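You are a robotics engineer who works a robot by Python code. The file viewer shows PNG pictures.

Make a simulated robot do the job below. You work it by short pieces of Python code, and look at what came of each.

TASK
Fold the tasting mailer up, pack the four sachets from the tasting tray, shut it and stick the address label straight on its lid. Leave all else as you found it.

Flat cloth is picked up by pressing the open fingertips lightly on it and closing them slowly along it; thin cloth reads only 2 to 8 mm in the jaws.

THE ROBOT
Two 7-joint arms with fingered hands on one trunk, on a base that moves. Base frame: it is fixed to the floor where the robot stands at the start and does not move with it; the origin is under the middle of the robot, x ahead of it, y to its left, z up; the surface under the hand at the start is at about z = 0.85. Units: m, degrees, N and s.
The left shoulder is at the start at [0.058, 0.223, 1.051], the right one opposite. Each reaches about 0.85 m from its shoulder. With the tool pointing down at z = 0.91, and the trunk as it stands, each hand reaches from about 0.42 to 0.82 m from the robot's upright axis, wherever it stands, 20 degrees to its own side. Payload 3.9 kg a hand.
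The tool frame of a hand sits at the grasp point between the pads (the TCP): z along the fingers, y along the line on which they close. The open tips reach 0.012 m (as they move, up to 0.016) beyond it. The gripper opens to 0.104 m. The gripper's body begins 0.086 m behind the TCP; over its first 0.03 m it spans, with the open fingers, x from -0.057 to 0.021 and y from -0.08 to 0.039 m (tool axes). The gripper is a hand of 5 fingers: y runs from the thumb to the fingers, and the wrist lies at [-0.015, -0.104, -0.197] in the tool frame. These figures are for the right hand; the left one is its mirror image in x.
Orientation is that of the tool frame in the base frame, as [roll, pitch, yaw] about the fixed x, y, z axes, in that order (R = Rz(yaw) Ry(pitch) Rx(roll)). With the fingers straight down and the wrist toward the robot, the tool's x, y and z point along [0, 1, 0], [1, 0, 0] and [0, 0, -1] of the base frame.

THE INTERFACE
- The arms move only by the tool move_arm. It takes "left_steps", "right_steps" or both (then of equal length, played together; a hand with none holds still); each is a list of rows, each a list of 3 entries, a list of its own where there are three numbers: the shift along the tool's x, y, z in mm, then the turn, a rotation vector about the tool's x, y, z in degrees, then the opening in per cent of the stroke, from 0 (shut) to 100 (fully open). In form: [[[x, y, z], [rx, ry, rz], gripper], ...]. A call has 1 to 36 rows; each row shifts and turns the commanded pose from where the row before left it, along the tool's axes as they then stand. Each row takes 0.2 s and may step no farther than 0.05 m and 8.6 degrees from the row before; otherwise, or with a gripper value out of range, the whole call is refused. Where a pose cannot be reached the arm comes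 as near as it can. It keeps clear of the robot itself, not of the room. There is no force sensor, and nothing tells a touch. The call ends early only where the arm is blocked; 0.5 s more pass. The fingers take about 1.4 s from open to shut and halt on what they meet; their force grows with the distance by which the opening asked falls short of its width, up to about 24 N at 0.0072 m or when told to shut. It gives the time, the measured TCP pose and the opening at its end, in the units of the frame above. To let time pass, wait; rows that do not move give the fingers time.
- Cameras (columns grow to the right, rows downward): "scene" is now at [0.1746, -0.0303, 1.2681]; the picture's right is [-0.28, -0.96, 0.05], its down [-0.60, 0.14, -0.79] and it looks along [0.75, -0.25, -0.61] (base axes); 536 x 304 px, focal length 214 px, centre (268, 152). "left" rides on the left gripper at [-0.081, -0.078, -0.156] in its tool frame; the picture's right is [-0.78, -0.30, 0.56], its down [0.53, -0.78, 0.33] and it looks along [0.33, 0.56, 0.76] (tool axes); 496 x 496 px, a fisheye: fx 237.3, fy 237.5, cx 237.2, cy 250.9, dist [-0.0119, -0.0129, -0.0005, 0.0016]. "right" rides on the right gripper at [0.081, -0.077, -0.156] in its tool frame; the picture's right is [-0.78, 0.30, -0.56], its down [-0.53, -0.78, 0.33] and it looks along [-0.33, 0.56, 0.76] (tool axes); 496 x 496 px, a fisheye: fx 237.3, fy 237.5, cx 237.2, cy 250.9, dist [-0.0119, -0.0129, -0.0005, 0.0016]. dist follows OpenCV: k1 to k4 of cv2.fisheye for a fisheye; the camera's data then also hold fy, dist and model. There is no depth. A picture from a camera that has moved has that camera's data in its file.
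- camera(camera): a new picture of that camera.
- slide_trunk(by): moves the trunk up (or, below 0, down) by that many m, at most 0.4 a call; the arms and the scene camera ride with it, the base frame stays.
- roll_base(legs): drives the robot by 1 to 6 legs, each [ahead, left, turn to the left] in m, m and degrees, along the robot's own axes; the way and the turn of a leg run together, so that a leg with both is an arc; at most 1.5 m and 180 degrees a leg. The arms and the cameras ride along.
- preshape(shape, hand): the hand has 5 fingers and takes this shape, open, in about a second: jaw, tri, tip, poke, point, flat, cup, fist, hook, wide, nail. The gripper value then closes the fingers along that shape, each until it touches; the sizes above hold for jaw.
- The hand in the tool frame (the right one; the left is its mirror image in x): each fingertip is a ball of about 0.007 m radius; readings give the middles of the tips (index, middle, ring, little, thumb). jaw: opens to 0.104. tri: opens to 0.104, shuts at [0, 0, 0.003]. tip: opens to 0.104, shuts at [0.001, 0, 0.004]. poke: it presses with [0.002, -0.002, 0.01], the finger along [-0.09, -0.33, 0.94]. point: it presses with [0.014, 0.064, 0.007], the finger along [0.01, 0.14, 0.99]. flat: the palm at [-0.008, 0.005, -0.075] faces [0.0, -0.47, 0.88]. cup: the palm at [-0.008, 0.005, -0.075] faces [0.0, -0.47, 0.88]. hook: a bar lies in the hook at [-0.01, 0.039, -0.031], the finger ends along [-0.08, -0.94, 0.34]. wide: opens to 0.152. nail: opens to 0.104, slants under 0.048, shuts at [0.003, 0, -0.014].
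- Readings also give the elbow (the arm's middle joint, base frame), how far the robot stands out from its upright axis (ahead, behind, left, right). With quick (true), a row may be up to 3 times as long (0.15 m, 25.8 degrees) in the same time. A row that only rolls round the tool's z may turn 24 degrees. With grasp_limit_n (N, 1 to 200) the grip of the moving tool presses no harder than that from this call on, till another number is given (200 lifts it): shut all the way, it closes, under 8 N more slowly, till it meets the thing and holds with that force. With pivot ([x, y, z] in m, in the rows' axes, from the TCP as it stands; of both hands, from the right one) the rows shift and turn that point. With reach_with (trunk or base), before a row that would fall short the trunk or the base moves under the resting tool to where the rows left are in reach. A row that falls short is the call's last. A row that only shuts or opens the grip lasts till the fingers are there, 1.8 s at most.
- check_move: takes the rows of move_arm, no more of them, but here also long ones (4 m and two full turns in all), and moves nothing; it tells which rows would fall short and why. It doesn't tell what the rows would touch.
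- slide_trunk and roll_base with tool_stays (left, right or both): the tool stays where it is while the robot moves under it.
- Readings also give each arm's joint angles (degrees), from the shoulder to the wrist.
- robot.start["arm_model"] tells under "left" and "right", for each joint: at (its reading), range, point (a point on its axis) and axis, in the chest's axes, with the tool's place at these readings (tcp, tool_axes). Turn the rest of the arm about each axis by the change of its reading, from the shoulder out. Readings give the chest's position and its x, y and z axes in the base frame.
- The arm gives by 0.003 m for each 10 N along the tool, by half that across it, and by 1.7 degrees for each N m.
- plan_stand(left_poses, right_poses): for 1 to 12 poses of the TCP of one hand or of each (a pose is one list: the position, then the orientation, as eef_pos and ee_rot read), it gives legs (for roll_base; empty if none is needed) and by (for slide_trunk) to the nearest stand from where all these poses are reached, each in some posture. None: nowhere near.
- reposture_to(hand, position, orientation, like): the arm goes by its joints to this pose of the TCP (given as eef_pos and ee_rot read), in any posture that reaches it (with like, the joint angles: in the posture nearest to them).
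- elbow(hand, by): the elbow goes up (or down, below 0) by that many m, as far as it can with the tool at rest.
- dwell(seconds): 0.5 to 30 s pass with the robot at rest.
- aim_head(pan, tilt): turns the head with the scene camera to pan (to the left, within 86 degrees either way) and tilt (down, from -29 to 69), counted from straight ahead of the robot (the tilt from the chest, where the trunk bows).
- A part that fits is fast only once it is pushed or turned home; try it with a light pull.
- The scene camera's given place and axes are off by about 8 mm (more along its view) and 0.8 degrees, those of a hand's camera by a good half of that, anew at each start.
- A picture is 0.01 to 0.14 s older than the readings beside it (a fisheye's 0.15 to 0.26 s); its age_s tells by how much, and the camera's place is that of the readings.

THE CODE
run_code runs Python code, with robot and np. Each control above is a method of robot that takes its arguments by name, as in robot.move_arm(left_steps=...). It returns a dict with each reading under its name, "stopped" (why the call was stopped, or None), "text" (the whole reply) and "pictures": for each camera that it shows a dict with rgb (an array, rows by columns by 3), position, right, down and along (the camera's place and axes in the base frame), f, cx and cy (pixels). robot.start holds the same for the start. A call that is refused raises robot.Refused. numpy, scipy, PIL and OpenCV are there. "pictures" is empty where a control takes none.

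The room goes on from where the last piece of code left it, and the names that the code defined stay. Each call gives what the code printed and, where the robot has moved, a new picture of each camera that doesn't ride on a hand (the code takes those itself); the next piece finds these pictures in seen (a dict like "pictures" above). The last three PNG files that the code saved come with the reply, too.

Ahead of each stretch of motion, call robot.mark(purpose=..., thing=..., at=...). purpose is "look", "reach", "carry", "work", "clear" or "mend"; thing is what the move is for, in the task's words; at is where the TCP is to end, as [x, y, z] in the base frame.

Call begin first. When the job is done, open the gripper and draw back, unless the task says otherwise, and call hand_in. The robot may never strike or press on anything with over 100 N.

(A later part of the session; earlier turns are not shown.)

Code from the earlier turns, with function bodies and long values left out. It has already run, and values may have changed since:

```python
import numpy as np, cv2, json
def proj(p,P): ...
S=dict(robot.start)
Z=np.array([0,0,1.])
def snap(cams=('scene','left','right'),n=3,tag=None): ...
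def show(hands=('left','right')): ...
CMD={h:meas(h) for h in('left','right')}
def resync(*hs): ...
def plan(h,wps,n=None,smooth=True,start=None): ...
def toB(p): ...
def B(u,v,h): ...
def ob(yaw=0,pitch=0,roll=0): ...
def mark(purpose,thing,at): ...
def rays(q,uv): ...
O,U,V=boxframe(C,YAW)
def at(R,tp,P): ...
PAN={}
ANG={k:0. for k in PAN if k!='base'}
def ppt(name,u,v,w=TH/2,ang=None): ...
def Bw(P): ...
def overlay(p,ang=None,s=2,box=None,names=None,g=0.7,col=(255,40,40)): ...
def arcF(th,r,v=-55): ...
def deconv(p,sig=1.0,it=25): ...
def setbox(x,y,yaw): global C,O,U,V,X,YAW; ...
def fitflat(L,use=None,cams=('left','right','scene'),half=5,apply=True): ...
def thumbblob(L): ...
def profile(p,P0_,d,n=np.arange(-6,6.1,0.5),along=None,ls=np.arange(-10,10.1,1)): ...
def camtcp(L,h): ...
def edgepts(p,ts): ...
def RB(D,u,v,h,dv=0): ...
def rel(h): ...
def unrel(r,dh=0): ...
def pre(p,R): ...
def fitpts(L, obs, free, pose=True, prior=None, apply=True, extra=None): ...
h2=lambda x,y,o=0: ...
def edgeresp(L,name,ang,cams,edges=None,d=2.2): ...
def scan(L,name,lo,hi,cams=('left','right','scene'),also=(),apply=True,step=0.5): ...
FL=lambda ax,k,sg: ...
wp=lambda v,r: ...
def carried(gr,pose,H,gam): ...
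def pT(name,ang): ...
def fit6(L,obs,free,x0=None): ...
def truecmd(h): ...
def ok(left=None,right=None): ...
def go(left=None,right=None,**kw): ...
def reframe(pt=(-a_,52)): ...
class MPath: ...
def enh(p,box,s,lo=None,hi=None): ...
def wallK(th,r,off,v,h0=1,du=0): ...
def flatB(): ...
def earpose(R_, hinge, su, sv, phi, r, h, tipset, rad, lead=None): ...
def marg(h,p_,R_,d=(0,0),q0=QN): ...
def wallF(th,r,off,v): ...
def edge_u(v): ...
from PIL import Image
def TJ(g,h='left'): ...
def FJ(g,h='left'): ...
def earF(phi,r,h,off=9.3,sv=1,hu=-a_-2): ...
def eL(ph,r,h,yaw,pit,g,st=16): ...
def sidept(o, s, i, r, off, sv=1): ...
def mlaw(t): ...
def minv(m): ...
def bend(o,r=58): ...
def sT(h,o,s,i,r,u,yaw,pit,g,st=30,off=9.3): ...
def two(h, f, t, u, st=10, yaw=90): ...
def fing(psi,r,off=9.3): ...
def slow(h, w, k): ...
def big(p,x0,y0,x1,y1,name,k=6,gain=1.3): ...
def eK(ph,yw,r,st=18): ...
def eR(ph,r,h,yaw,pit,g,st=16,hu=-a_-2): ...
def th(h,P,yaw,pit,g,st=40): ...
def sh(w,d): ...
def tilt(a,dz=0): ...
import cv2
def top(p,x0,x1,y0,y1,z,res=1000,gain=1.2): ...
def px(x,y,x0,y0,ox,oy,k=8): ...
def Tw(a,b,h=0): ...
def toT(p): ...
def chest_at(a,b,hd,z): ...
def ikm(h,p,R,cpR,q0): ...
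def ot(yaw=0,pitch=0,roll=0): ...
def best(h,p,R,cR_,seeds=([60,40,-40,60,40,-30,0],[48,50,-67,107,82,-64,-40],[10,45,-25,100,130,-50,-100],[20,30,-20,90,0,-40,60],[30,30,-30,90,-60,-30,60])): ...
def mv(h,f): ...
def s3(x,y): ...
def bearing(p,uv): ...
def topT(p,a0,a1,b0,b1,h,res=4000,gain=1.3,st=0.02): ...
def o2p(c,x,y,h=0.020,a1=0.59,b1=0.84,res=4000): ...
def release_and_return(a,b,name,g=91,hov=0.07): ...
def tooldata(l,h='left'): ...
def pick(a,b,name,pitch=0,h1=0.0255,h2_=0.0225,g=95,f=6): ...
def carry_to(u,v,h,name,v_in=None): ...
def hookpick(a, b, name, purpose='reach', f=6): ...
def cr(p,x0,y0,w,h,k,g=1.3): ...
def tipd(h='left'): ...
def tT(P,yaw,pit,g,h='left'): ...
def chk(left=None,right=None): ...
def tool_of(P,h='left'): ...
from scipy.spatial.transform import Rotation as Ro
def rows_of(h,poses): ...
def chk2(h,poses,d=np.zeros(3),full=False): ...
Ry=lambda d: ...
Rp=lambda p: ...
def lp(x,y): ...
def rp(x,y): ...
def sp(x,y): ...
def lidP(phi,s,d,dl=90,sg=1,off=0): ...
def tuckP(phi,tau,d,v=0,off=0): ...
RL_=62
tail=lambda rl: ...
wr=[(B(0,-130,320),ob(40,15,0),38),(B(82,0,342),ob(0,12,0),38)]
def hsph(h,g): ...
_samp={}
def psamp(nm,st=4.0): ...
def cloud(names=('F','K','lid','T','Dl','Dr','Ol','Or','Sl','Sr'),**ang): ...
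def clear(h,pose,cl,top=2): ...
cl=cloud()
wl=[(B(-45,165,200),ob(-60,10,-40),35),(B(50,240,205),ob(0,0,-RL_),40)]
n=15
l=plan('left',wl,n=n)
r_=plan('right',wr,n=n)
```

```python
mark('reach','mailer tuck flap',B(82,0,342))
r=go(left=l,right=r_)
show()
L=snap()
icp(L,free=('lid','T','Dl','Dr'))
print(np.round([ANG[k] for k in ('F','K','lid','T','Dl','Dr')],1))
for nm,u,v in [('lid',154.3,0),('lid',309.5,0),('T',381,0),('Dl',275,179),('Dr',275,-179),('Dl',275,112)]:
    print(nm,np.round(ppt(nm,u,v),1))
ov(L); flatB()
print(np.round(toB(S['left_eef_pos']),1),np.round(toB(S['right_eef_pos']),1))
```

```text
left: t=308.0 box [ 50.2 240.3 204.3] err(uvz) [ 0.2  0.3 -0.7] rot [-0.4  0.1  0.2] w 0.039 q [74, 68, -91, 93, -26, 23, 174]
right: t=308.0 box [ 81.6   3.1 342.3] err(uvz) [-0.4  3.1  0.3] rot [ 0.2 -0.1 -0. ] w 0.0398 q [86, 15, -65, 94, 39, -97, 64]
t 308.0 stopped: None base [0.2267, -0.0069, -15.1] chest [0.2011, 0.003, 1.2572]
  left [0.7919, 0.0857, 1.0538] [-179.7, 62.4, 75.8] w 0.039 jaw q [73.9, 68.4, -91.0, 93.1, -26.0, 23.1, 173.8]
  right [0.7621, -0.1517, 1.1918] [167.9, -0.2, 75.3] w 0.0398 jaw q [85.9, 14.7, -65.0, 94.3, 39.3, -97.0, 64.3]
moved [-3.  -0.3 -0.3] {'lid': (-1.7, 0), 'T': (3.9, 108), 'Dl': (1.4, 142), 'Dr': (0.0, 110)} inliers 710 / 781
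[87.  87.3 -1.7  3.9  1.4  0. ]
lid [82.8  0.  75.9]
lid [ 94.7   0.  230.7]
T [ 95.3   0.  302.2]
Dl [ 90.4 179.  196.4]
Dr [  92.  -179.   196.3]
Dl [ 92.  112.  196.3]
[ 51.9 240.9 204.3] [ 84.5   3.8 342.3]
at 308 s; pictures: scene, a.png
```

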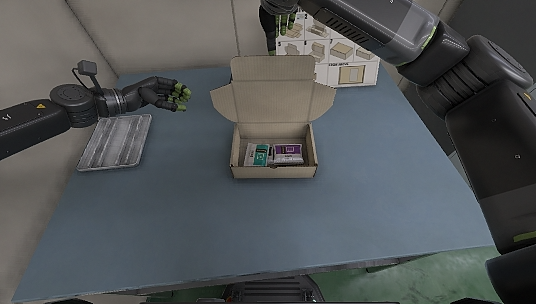

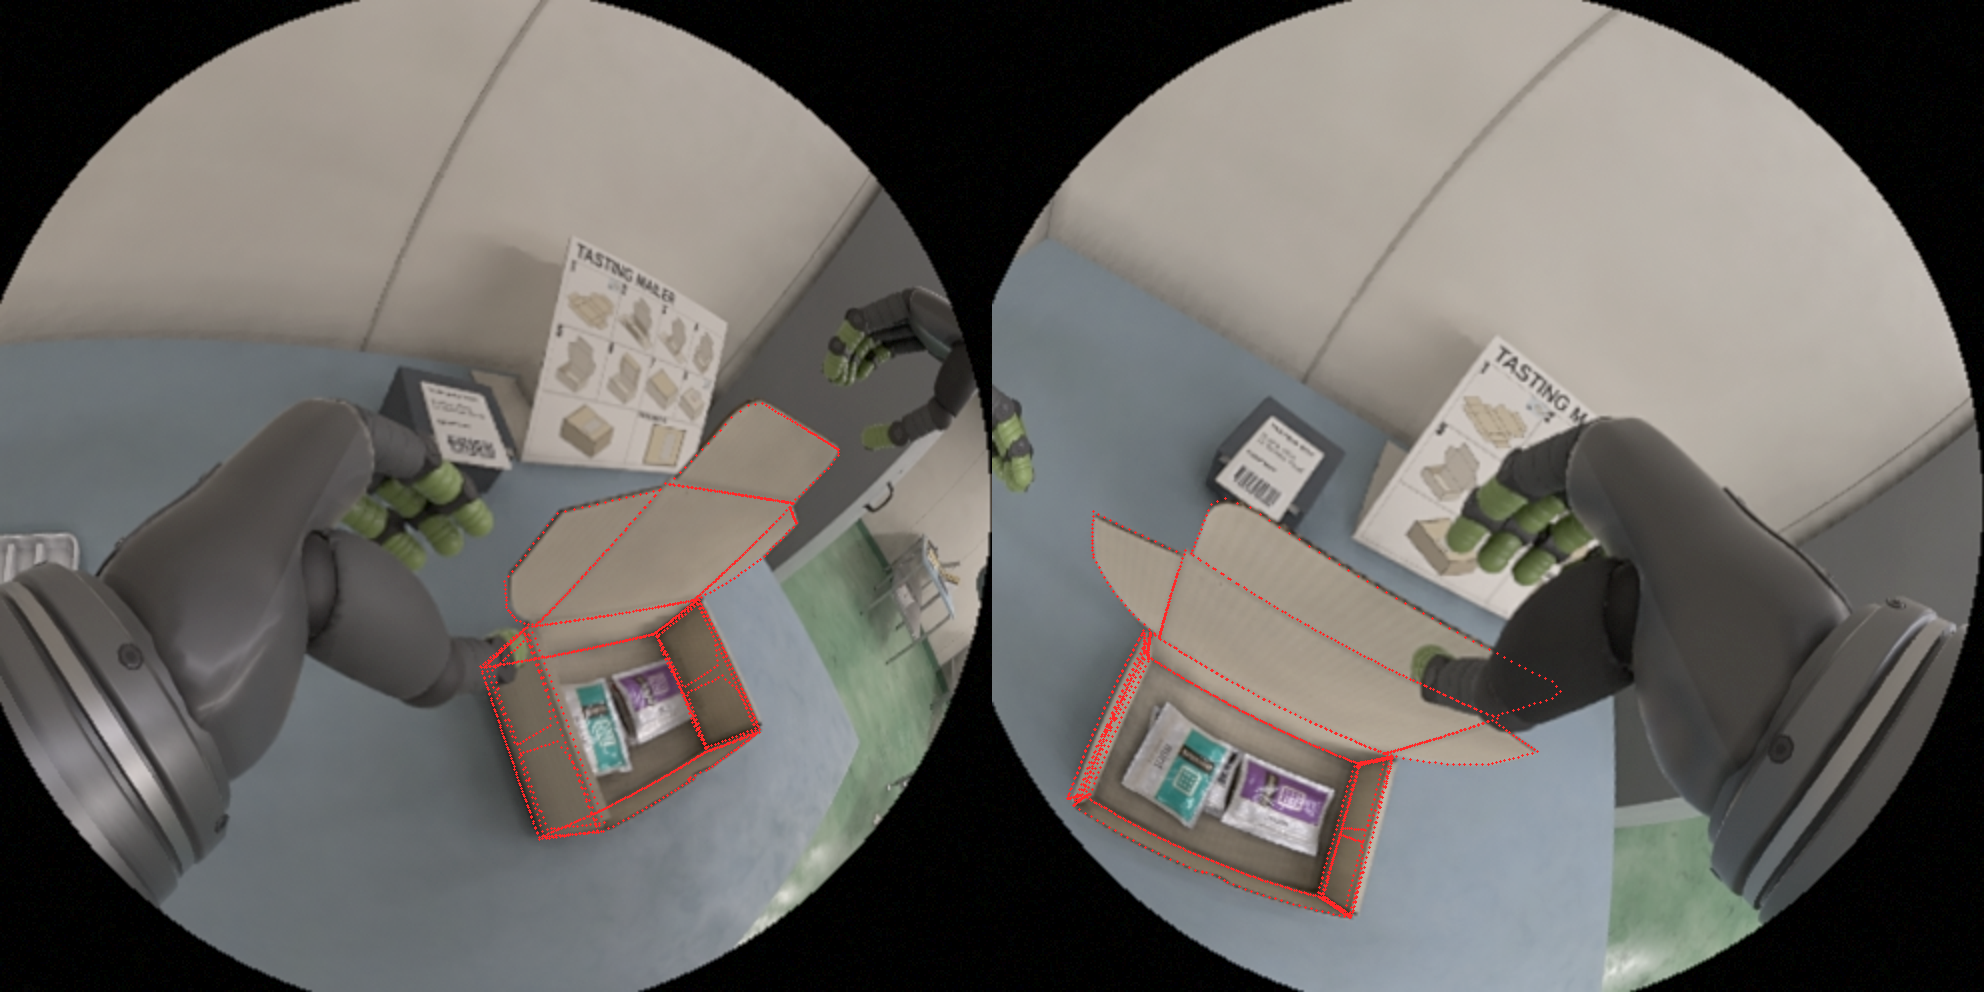

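```python
HU,HH=82.8,75.9
resync('right')
P0=tuckP(-4.4,3.9,55,-3); print(P0)
w=[(B(90,0,312),ob(0,11,0),36),(B(*P0),ob(0,10,0),22),(B(*P0),ob(0,10,0),0)]
rows=slow('right',w,[2,2,1])
mark('reach','mailer tuck flap',B(*P0))
r=go(right=rows)
print(tipd('right'))
resync('right'); print(np.round(toB(S['right_eef_pos']),1))
ks=[(-2,12,28),(3,26,48),(7,45,68),(9,63,80),(9,78,88)]
w=[(B(*tuckP(f,t,55,-3)),ob(0,p,0),0) for f,t,p in ks]
rows=slow('right',w,[3,3,3,2,2])
print(chk(right=rows))
L=snap()
Image.fromarray(cv2.resize(L['right']['rgb'][130:420,110:400],None,fx=3,fy=3,interpolation=cv2.INTER_CUBIC)).save('r.png')
big(L['left'],330,140,490,300,'l.png',k=5)
```

```text
[ 95.17140881  -3.         285.44108236]
right: t=311.3 box [ 94.8  -4.1 285.9] err(uvz) [-0.3 -1.1  0.5] rot [-0.2 -0.1  0.1] w 0.0003 q [80, 16, -67, 94, 36, -93, 64]
11.4
[ 94.8  -4.1 285.9]
OK
at 311 s; pictures: scene, r.png, l.png
```

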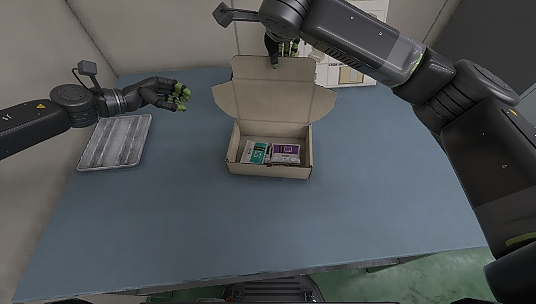

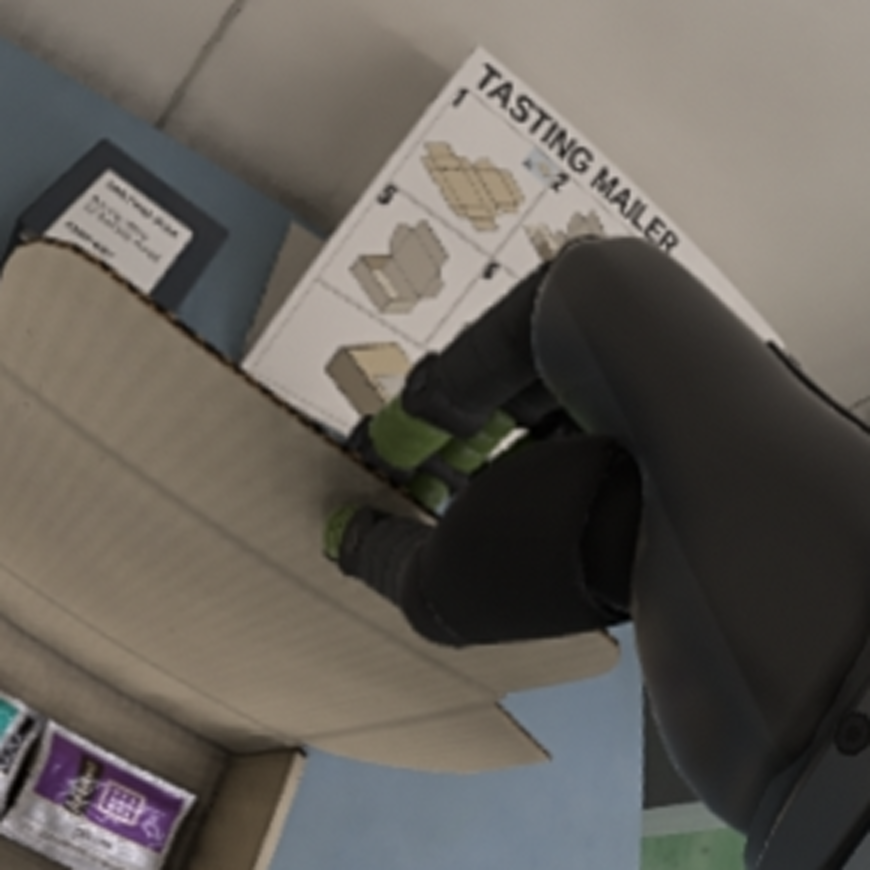

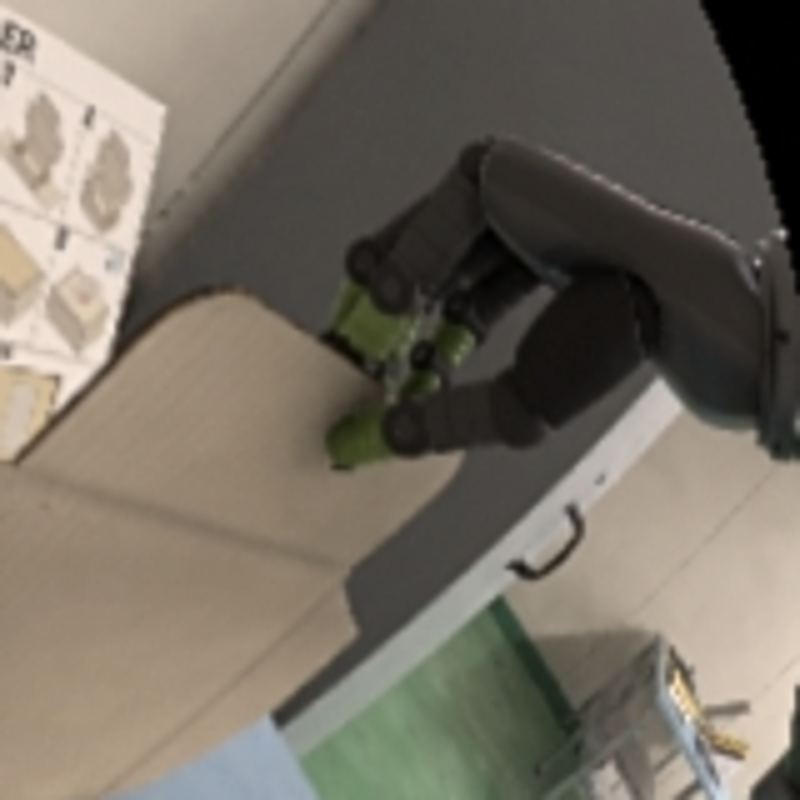

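```python
print(np.round(np.array(S['right_fingertips'])*1000,1).tolist())
C0=B(0,0,0).copy(); 
icp(L,free=('lid','T'),six=True,Rs=(16,12,8,5,3,3))
print(np.round([ANG[k] for k in ('F','K','lid','T','Dl','Dr')],1))
print('U',np.round(U,3),'V',np.round(V,3),'Z',np.round(Z,3),'C',np.round(B(0,0,0),4),np.round(C0,4))
ov(L)
for P in [(-79,120,0),(-79,-120,0),(79,120,0),(79,-120,0)]: print(P,round((B(*P)[2]-0.8495)*1000,1))
print(np.round(toB(S['right_eef_pos']),1))
```

```text
[[7.3, 4.8, 4.5], [-10.8, 4.7, 1.5], [-26.7, 4.0, 0.0], [-42.0, 2.6, -12.0], [1.1, -6.6, 3.1]]
moved [ 5.3  9.3 -0.6  0.1  0.2 -5.2] {'lid': (0.1, 0), 'T': (6.4, 114)} inliers 739 / 825
[87.  87.3  0.1  6.4  1.4  0. ]
U [ 0.966 -0.259  0.   ] V [0.259 0.966 0.   ] Z [0. 0. 1.] C [ 0.6795 -0.1335  0.8495] [ 0.6795 -0.1335  0.8495]
(-79, 120, 0) 0.0
(-79, -120, 0) 0.0
(79, 120, 0) 0.0
(79, -120, 0) 0.0
[ 94.8  -4.1 285.9]
at 311 s; pictures: a.png
```

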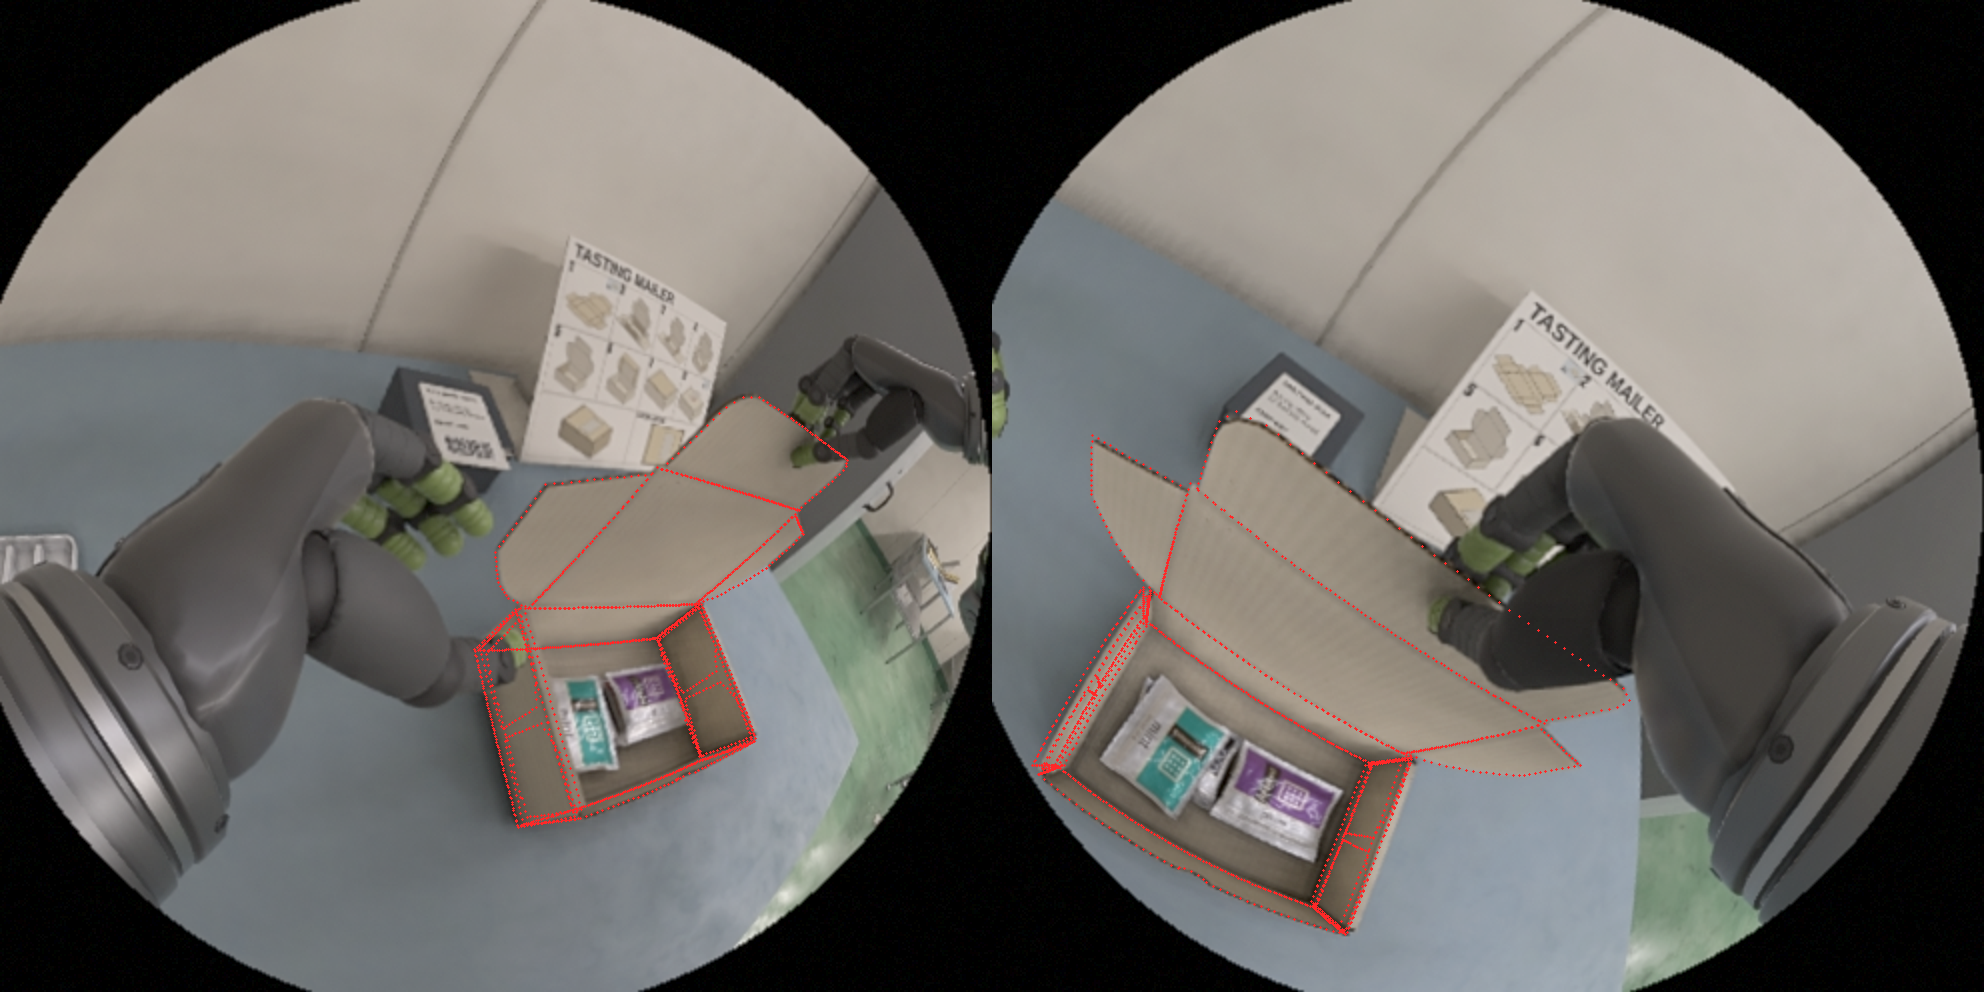

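```python
flatB()
icp(L,free=('lid','T'),Rs=(16,12,8,5,3,3))
icp(L,free=('lid','T'))
print(np.round([ANG[k] for k in ('F','K','lid','T','Dl','Dr')],1),np.round(B(0,0,0),4),np.degrees(np.arctan2(U[1],U[0])))
flatB()
p0,R0=CMD['right'][:2]
q0=toB(p0); print(q0)
f0=ANG['K']+ANG['lid']-90; t0=ANG['T']
print(f0,t0,tuckP(f0,t0,55,q0[1]))
off=q0-tuckP(f0,t0,55,q0[1])
rotV=lambda d: Ro.from_rotvec(-V*np.radians(d)).as_matrix()
print(np.round(rotV(78)@ob(0,10,0)-ob(0,88,0),3))
ks=[(-1,14,28),(3,27,48),(7,45,68),(9,63,80),(9,78,88)]
w=[(B(*(tuckP(f,t,55,q0[1])+off*max(0,1-i/2))),rotV(p-10)@R0,0) for i,(f,t,p) in enumerate(ks)]
rows=slow('right',w,[3,3,3,2,2])
print(chk(right=rows))
for (f,t,p),x in zip(ks,w): print(np.round(toB(x[0])),clear('right',x,cloud(('F','lid','Dl','Dr','Sl','Sr'),lid=f+2.7,T=t)))
```

```text
moved [ 5.5  9.1 -5.3] {'lid': (0.0, 0), 'T': (6.4, 116)} inliers 743 / 836
moved [-0.1 -0.3  0. ] {'lid': (-0.3, 0), 'T': (6.4, 116)} inliers 739 / 827
[87.  87.3 -0.3  6.4  1.4  0. ] [ 0.6869 -0.1265  0.8495] -20.236149415326448
[ 90.25763863  -4.61524122 285.9       ]
-3.004727051894861 6.397445690276541 [ 87.66997035  -4.61524122 285.59051271]
[[ 0. -0.  0.]
 [ 0.  0.  0.]
 [ 0.  0.  0.]]
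OK
[ 76.  -5. 285.] [(39.4, 'lid', 'th_d'), (90.5, 'Dr', 'lit_d')]
[ 48.  -5. 278.] [(39.4, 'lid', 'th_d'), (90.5, 'Dr', 'lit_d')]
[ 21.  -5. 264.] [(41.1, 'lid', 'th_d'), (90.4, 'Dr', 'lit_d')]
[  6.  -5. 246.] [(42.8, 'lid', 'th_d'), (89.4, 'Dr', 'lit_d')]
[  4.  -5. 232.] [(43.3, 'lid', 'mid_d'), (77.1, 'F', 'cam')]
at 311 s; pictures: scene
```

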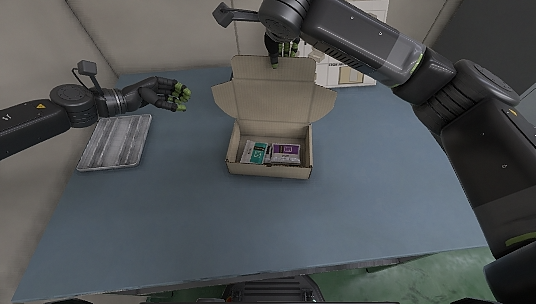

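```python
mark('work','mailer tuck flap',w[-1][0])
r=go(right=rows)
L=snap()
ANG.update(lid=11.7,T=78)
icp(L,free=('lid','T'),Rs=(20,14,8,5,3,3))
print(np.round([ANG[k] for k in ('F','K','lid','T','Dl','Dr')],1),np.round(B(0,0,0),4),np.degrees(np.arctan2(U[1],U[0])))
ov(L); flatB()
print(np.round(np.array(S['right_fingertips'])*1000,1).tolist())
```

```text
right: t=314.4 box [  2.7  -5.  233. ] err(uvz) [-0.9 -0.4  1.1] rot [-0.1  0.4  0.1] w 0.0003 q [57, 18, -104, 102, -70, -102, 94]
moved [50.1 -3.7 -3.2] {'lid': (31.9, 0), 'T': (40.5, 71)} inliers 294 / 376
[87.  87.3 31.9 40.5  1.4  0. ] [ 0.7326 -0.1472  0.8495] -23.475866453206716
[[7.3, 4.8, 4.5], [-10.8, 4.7, 1.5], [-26.7, 4.0, 0.0], [-42.6, 4.7, -12.1], [1.1, -6.6, 3.1]]
at 314 s; pictures: scene, a.png
```

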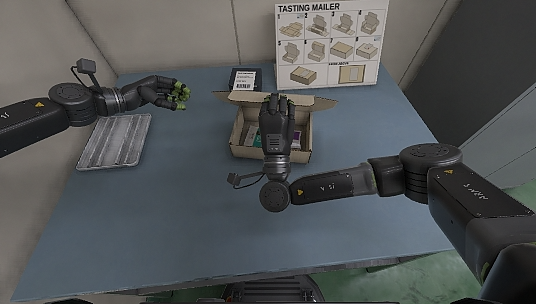

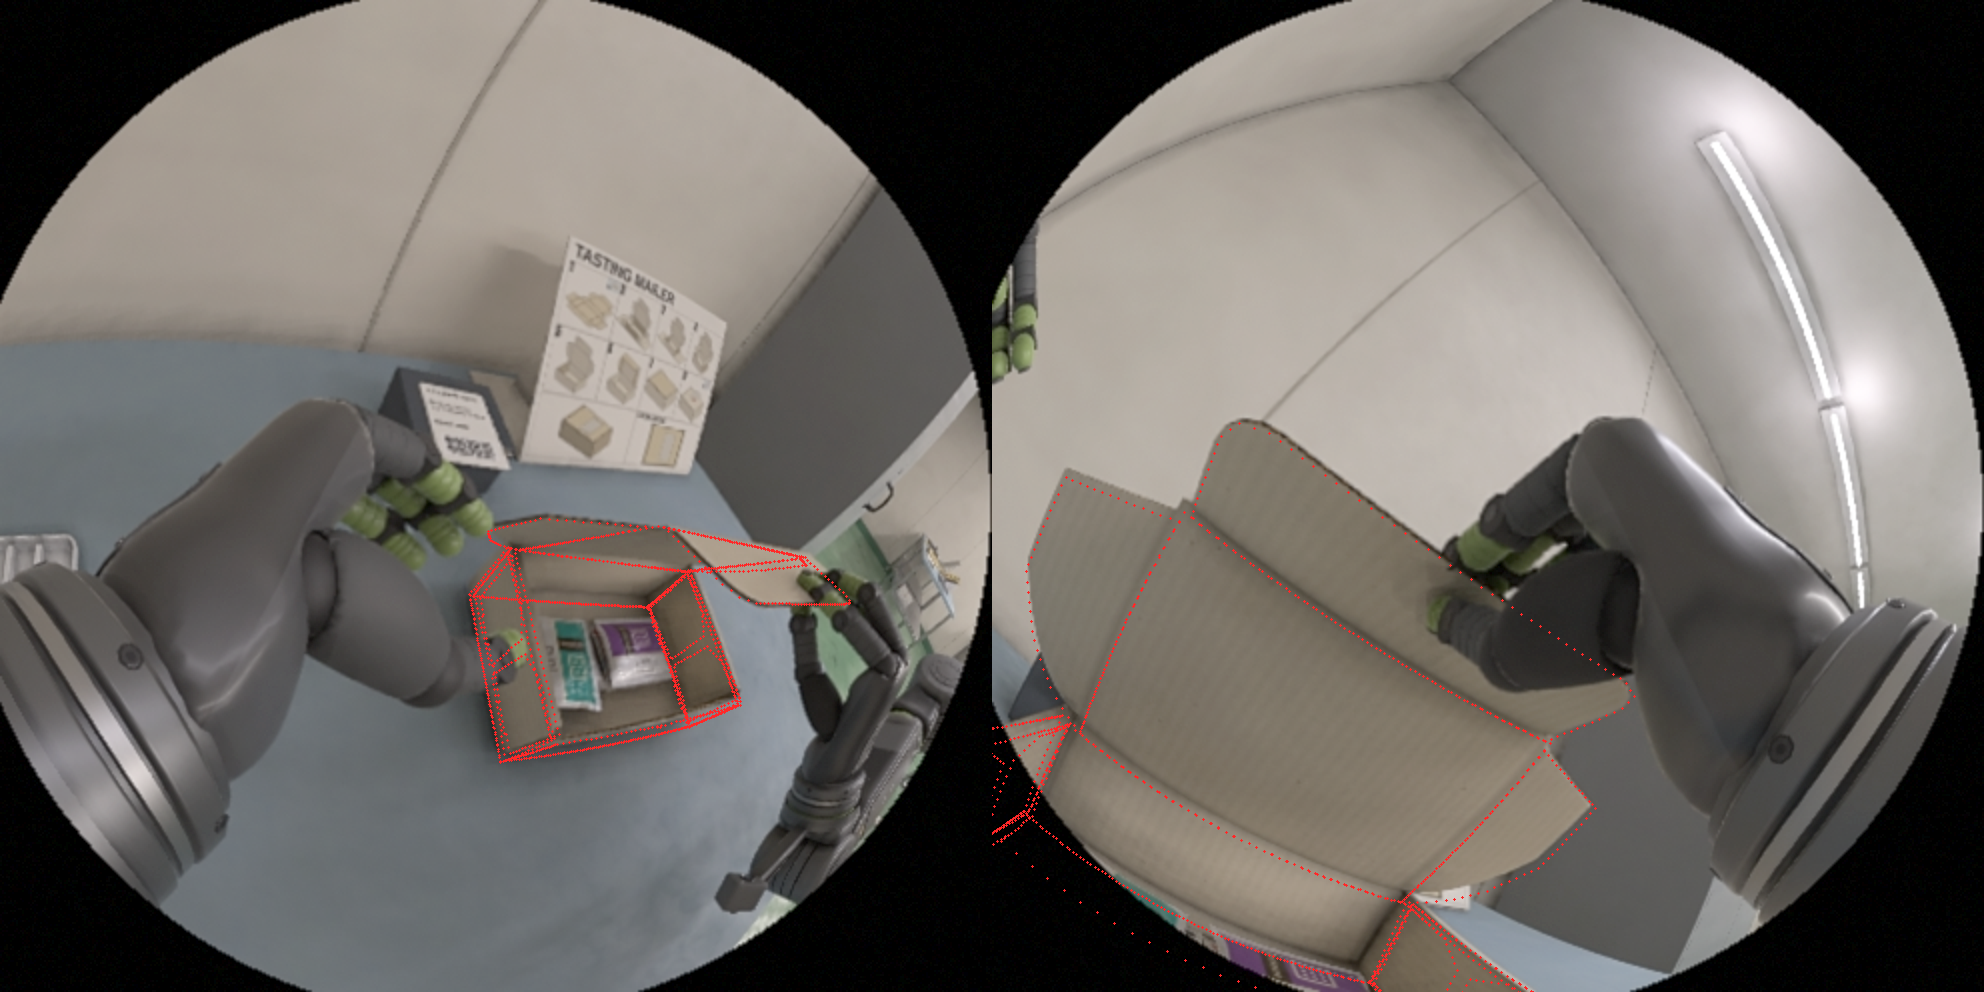

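```python
Cn=B(0,0,0).copy()
setbox(0.6812,-0.1344,-15.0)
resync('right'); print(np.round(toB(CMD['right'][0]),1))
Rz=lambda d: Ro.from_euler('z',d,degrees=True).as_matrix()
Rh=lambda p: ob(0,p,0)@Ro.from_euler('z',-5.2,degrees=True).as_matrix()
print(np.round(Rh(10)[:,0],3),np.round(ob(5.2,10,0)[:,0],3))
pe=tuckP(9,15,55,-3)
w=[(B(8,-7,255),ob(0,62,0)@Ro.from_euler('z',-2,degrees=True).as_matrix(),0),(B(20,-4,272),Rh(42),0),(B(pe[0]-6,-3,pe[2]-0.5),Rh(29),0)]
rows=slow('right',w,[4,3,3])
w2=[(w[-1][0],Rh(29),22),(B(12,-10,325),Rh(29),34),(B(-10,-170,300),ob(5,15,30),38),(B(45,-245,205),ob(0,0,RL_),40)]
allr=slow('right',w+w2,[4,3,3,2,2,5,5])
print(len(allr),chk(right=allr))
cl=cloud(lid=13.6,T=20)
for x in allr[12:]: print(np.round(toB(x[0])),clear('right',x,cl,1))
```

```text
[  5.7   3.9 233. ]
[ 0.172  0.985 -0.016] [0.17  0.985 0.   ]
24 OK
[ 21.  -6. 302.] [(5.8, 'T', 'th_d')]
[ 12. -10. 325.] [(22.9, 'T', 'th_d')]
[  8. -42. 320.] [(25.8, 'T', 'th_d')]
[  3. -74. 315.] [(21.4, 'T', 'mid_d')]
[  -1. -106.  310.] [(18.9, 'T', 'idx_d')]
[  -6. -138.  305.] [(29.3, 'T', 'idx_d')]
[ -10. -170.  300.] [(55.0, 'T', 'idx_d')]
[   1. -185.  281.] [(63.6, 'T', 'idx_d')]
[  12. -200.  262.] [(53.1, 'Dr', 'mid_d')]
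[  23. -215.  243.] [(43.4, 'Dr', 'mid_d')]
[  34. -230.  224.] [(42.4, 'Dr', 'idx_d')]
[  45. -245.  205.] [(52.4, 'Dr', 'idx_d')]
at 314 s; pictures: scene
```

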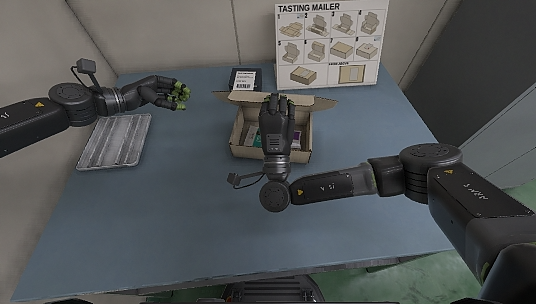

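```python
mark('mend','mailer',w[-1][0])
r=go(right=allr[:10])
L=snap()
ANG.update(lid=11,T=15)
icp(L,free=('lid','T'),Rs=(24,16,10,6,3,3))
print(np.round([ANG[k] for k in ('F','K','lid','T','Dl','Dr')],1),np.round(B(0,0,0),4),np.degrees(np.arctan2(U[1],U[0])))
icp(L,free=('lid','T'),six=True)
ov(L); flatB()
```

```text
right: t=316.9 box [ 30.6  -3.3 280.4] err(uvz) [ 0.4 -0.3  1.7] rot [ 0.1 -0.1 -0.1] w 0.0003 q [66, 20, -66, 119, 9, -98, 65]
moved [ 3.   3.1 -2.5] {'lid': (15.1, 0), 'T': (14.7, 67)} inliers 496 / 593
[87.  87.3 15.1 14.7  1.4  0. ] [ 0.6849 -0.1321  0.8495] -17.453024511000677
moved [-0.5 -0.4 -0.7 -0.1  0.4  0. ] {'lid': (14.9, 0), 'T': (14.2, 77)} inliers 506 / 614
at 317 s; pictures: scene, a.png
```

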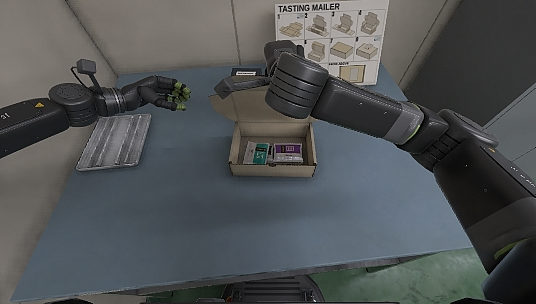

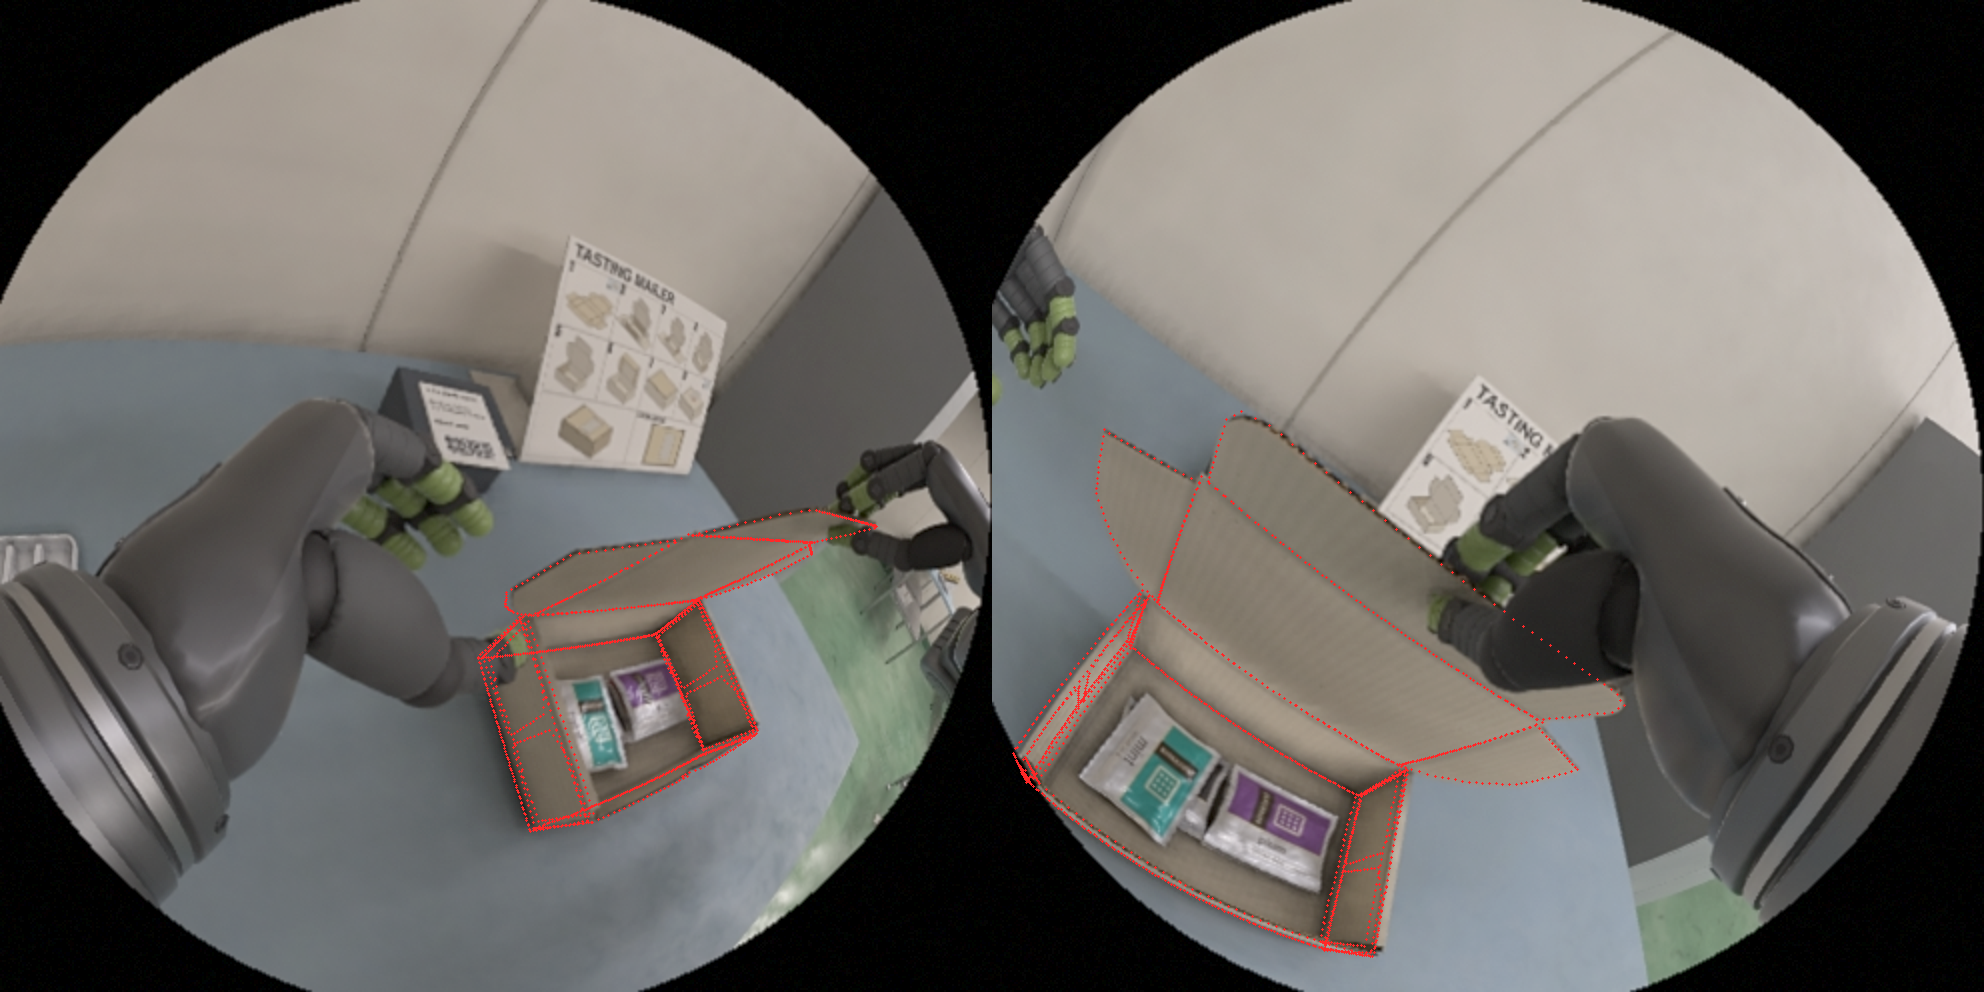

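```python
mark('reach','mailer dust flaps',allr[-1][0])
r=go(right=allr[10:])
show()
L=snap()
ANG.update(lid=16,T=20)
icp(L,free=('lid','T','Dl','Dr'),Rs=(16,10,6,3,3))
print(np.round([ANG[k] for k in ('F','K','lid','T','Dl','Dr')],1),np.round(B(0,0,0),4),np.degrees(np.arctan2(U[1],U[0])))
ov(L); flatB()
ims=[]
for cam,sg in (('left',1),('right',-1),('left',-1),('right',1)):
    c=proj(L[cam],B(78,sg*117,80)); c=np.ravel(c)
    ims.append(cr(L[cam],int(c[0])-25,int(c[1])-25,50,50,10))
Image.fromarray(np.vstack([np.hstack(ims[:2]),np.hstack(ims[2:])])).save('c.png')
```

```text
right: t=321.8 box [  52.9 -247.3  204. ] err(uvz) [ 0.3 -1.2 -1. ] rot [ 0.1 -0.5  0. ] w 0.0416 q [24, 50, -13, 92, 101, -53, 22]
t 321.8 stopped: None base [0.2267, -0.0069, -15.1] chest [0.2002, 0.0016, 1.2554]
  left [0.7908, 0.0829, 1.0536] [-179.7, 62.4, 75.8] w 0.0385 jaw q [75.0, 68.3, -92.3, 92.8, -24.6, 23.1, 172.8]
  right [0.6612, -0.3839, 1.0535] [179.0, -62.1, 75.9] w 0.0416 jaw q [24.1, 50.0, -13.3, 91.8, 100.6, -52.6, 21.9]
moved [-2.1 -1.1  0.9] {'lid': (14.4, 0), 'T': (14.5, 111), 'Dl': (-0.0, 124), 'Dr': (1.3, 112)} inliers 664 / 824
[87.  87.3 14.4 14.5 -0.   1.3] [ 0.6825 -0.1326  0.8495] -16.55648814599051
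at 322 s; pictures: scene, a.png, c.png
```

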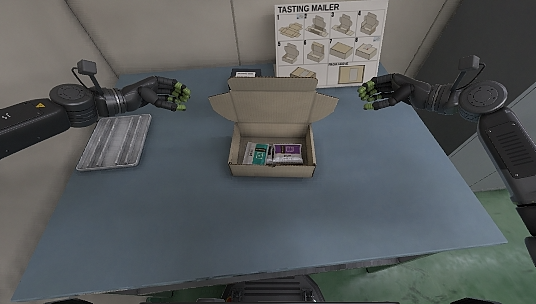

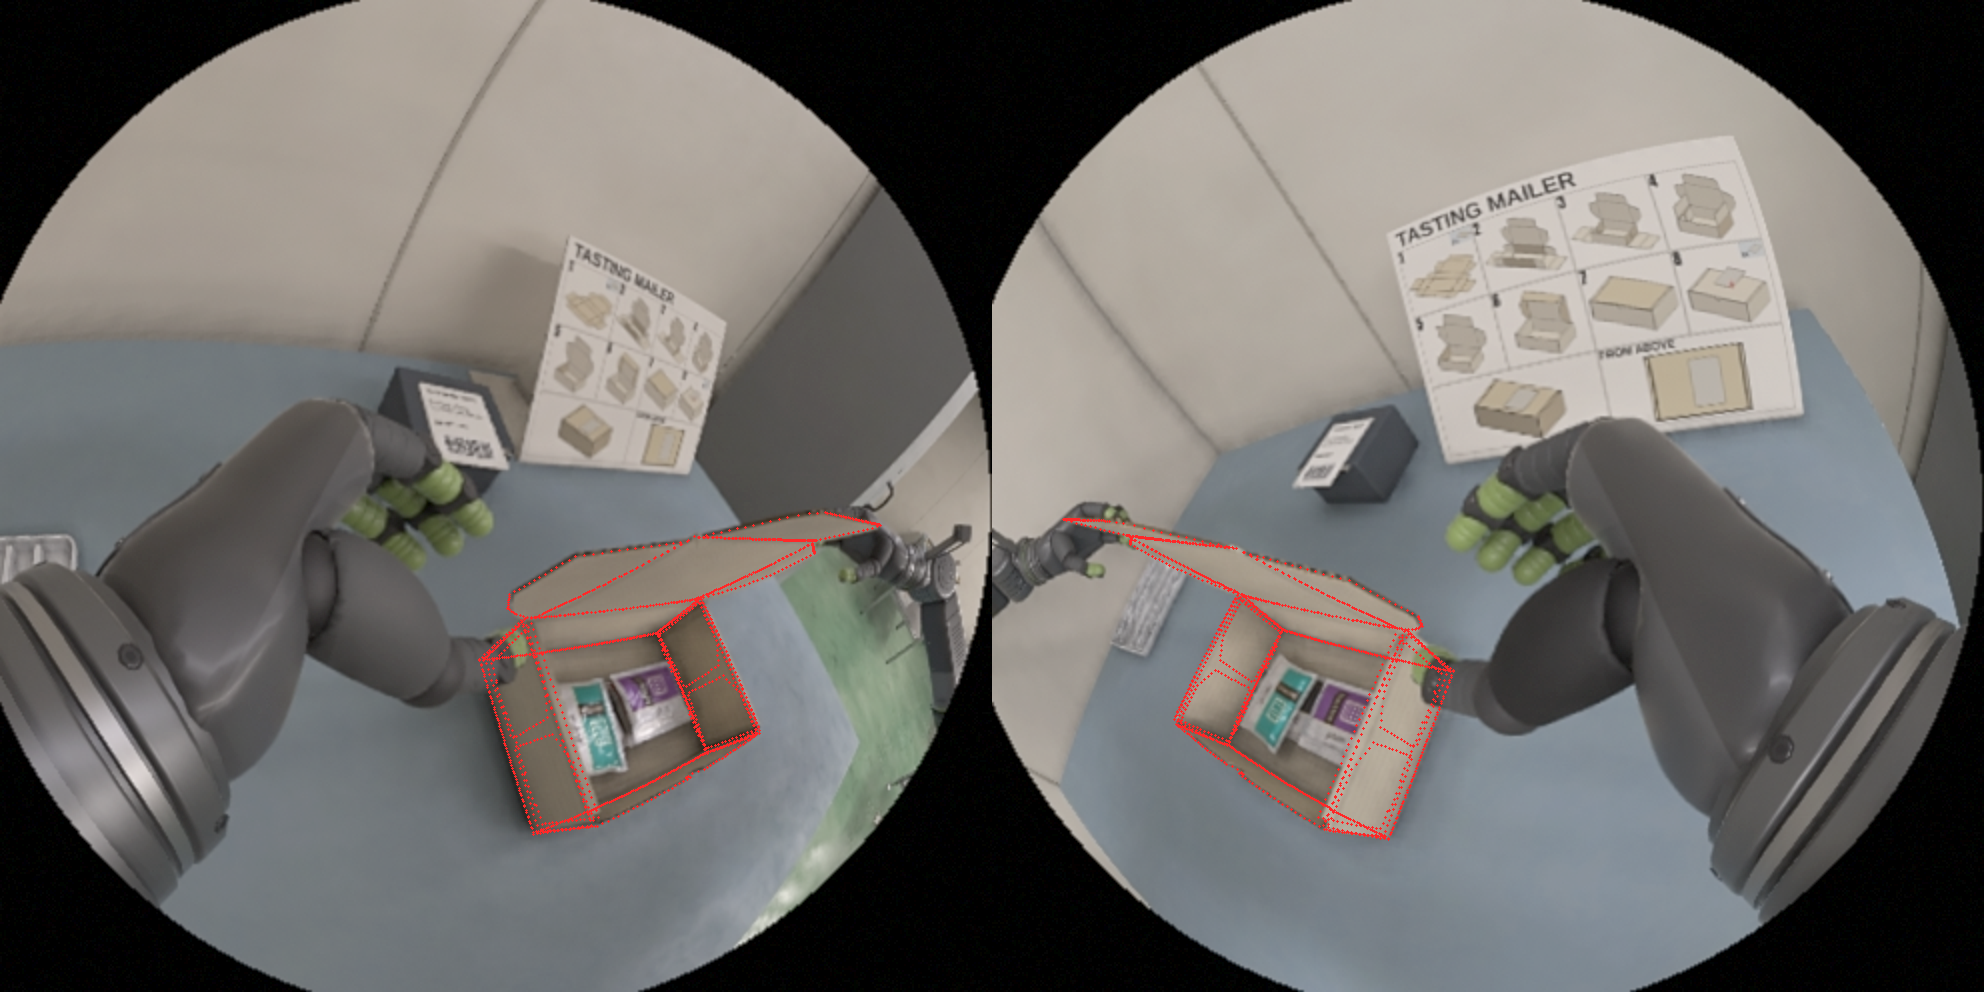

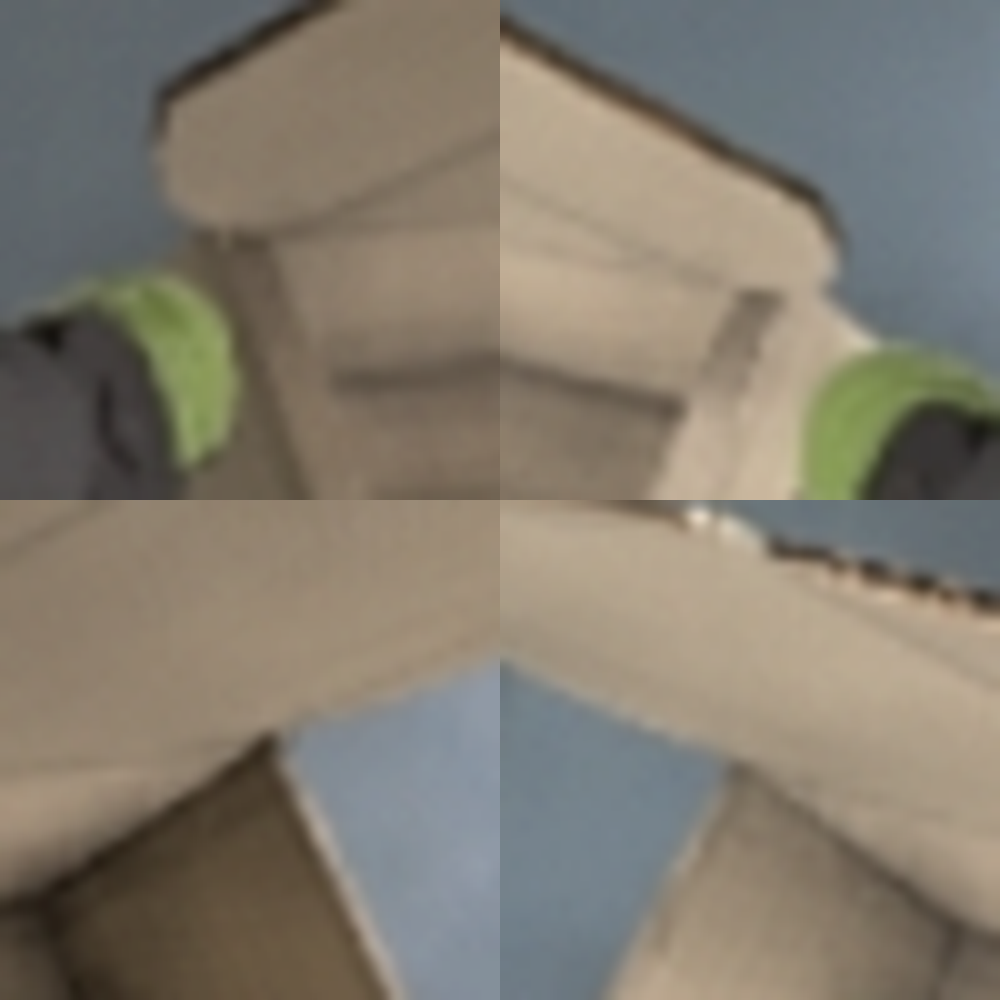

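```python
resync()
rotV=lambda d: Ro.from_rotvec(-V*np.radians(d)).as_matrix()
Rzw=lambda d: Ro.from_euler('z',d,degrees=True).as_matrix()
PH=11.7
def Rf(sg,rho,phi=PH,tilt=4.5): return rotV(phi)@Rzw(sg*rho)@rotV(tilt)@ob(0,0,-sg*RL_)
SP,DP=121,42
def pinch(sg,dl,rho,g=0,phi=PH): return (B(*lidP(phi,SP,DP,dl,sg)),Rf(sg,rho,phi),g)
def IDX(g,h): return np.array([6.0 if h=='right' else -6.0,1.04*g/2+7.5,4.0])
HN={1:'left',-1:'right'}
def push(sg,phi,dl,R,g,s=126,d=39,off=11):
    return (at(R,IDX(g,HN[sg]),B(*lidP(phi,s,d,dl,sg,off))),R,g)
seqs={}
for sg in (1,-1):
    h=HN[sg]; Rpu=ob(sg*32,0,-sg*RL_)
    s_=[(B(*lidP(PH,SP+12,DP+35,0,sg)),Rf(sg,0),36),pinch(sg,0,0,20),pinch(sg,10,20),pinch(sg,30,44),pinch(sg,55,60),pinch(sg,78,66),push(sg,PH,86,Rf(sg,52,8),22),push(sg,PH,95,Rpu,35),push(sg,35,95,Rpu,35),push(sg,58,95,Rpu,35)]
    seqs[h]=s_
    print(h,chk2(h,s_))
    for x,(f,dl) in zip(s_,[(PH,0),(PH,0),(PH,10),(PH,30),(PH,55),(PH,78),(PH,86),(PH,95),(35,95),(58,95)]):
        cl=cloud(('F','lid','T','Dl','Dr','Sl','Sr','Ol','Or'),lid=f+2.7,Dl=dl,Dr=dl)
        print('  ',np.round(toB(x[0])),clear(h,x,cl,3))
```

```text
left every row is in reach
   [ 56. 189. 206.] [(17.5, 'Dl', 'idx_d'), (65.8, 'lid', 'idx_d'), (71.7, 'T', 'idx_d')]
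   [ 58. 154. 194.] [(7.3, 'Dl', 'idx_d'), (30.2, 'lid', 'idx_d'), (44.0, 'T', 'idx_d')]
   [ 51. 153. 193.] [(-3.0, 'Dl', 'ring_d'), (28.9, 'lid', 'idx_d'), (43.7, 'T', 'idx_d')]
   [ 38. 148. 190.] [(-3.9, 'Dl', 'ring_d'), (29.8, 'lid', 'th_d'), (44.4, 'T', 'idx_d')]
   [ 25. 136. 187.] [(-2.2, 'Dl', 'idx_d'), (29.1, 'lid', 'idx_d'), (42.9, 'T', 'idx_d')]
   [ 18. 121. 186.] [(-3.8, 'Dl', 'idx_d'), (27.0, 'lid', 'idx_d'), (40.3, 'T', 'idx_d')]
   [  4. 115. 184.] [(1.1, 'Dl', 'idx_d'), (32.8, 'lid', 'idx_d'), (44.2, 'T', 'idx_d')]
   [ -7. 111. 188.] [(1.1, 'Dl', 'idx_d'), (32.8, 'lid', 'idx_d'), (43.1, 'T', 'idx_d')]
   [-47. 111. 153.] [(1.1, 'Dl', 'idx_d'), (33.1, 'lid', 'idx_d'), (39.6, 'Sl', 'ring_d')]
   [-70. 111. 105.] [(-0.0, 'Ol', 'ring_d'), (0.9, 'Sl', 'ring_d'), (1.1, 'Dl', 'idx_d')]
right right hand would fall short: row 8, 9 (row 8: joint 5 at its end (1 is at the shoulder); short by 0.005 m and 11.0 degrees; another posture of the arm reaches the last po
   [  56. -189.  206.] [(17.5, 'Dr', 'idx_d'), (65.8, 'lid', 'idx_d'), (71.7, 'T', 'idx_d')]
   [  58. -154.  194.] [(7.3, 'Dr', 'idx_d'), (30.2, 'lid', 'idx_d'), (44.0, 'T', 'idx_d')]
   [  51. -153.  193.] [(-2.9, 'Dr', 'ring_d'), (28.9, 'lid', 'idx_d'), (43.7, 'T', 'idx_d')]
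   [  38. -148.  190.] [(-3.7, 'Dr', 'ring_d'), (29.8, 'lid', 'th_d'), (44.4, 'T', 'idx_d')]
   [  25. -136.  187.] [(-2.0, 'Dr', 'idx_d'), (29.0, 'lid', 'idx_d'), (42.9, 'T', 'idx_d')]
   [  18. -121.  186.] [(-4.0, 'Dr', 'idx_d'), (27.0, 'lid', 'idx_d'), (40.3, 'T', 'idx_d')]
   [   4. -115.  184.] [(1.1, 'Dr', 'idx_d'), (32.8, 'lid', 'idx_d'), (44.2, 'T', 'idx_d')]
   [  -7. -111.  188.] [(1.1, 'Dr', 'idx_d'), (32.8, 'lid', 'idx_d'), (43.1, 'T', 'idx_d')]
   [ -47. -111.  153.] [(1.2, 'Dr', 'idx_d'), (33.1, 'lid', 'idx_d'), (41.3, 'Sr', 'ring_d')]
   [ -70. -111.  105.] [(1.2, 'Dr', 'idx_d'), (5.9, 'Sr', 'mid_d'), (6.2, 'Or', 'ring_d')]
at 322 s; pictures: scene
```

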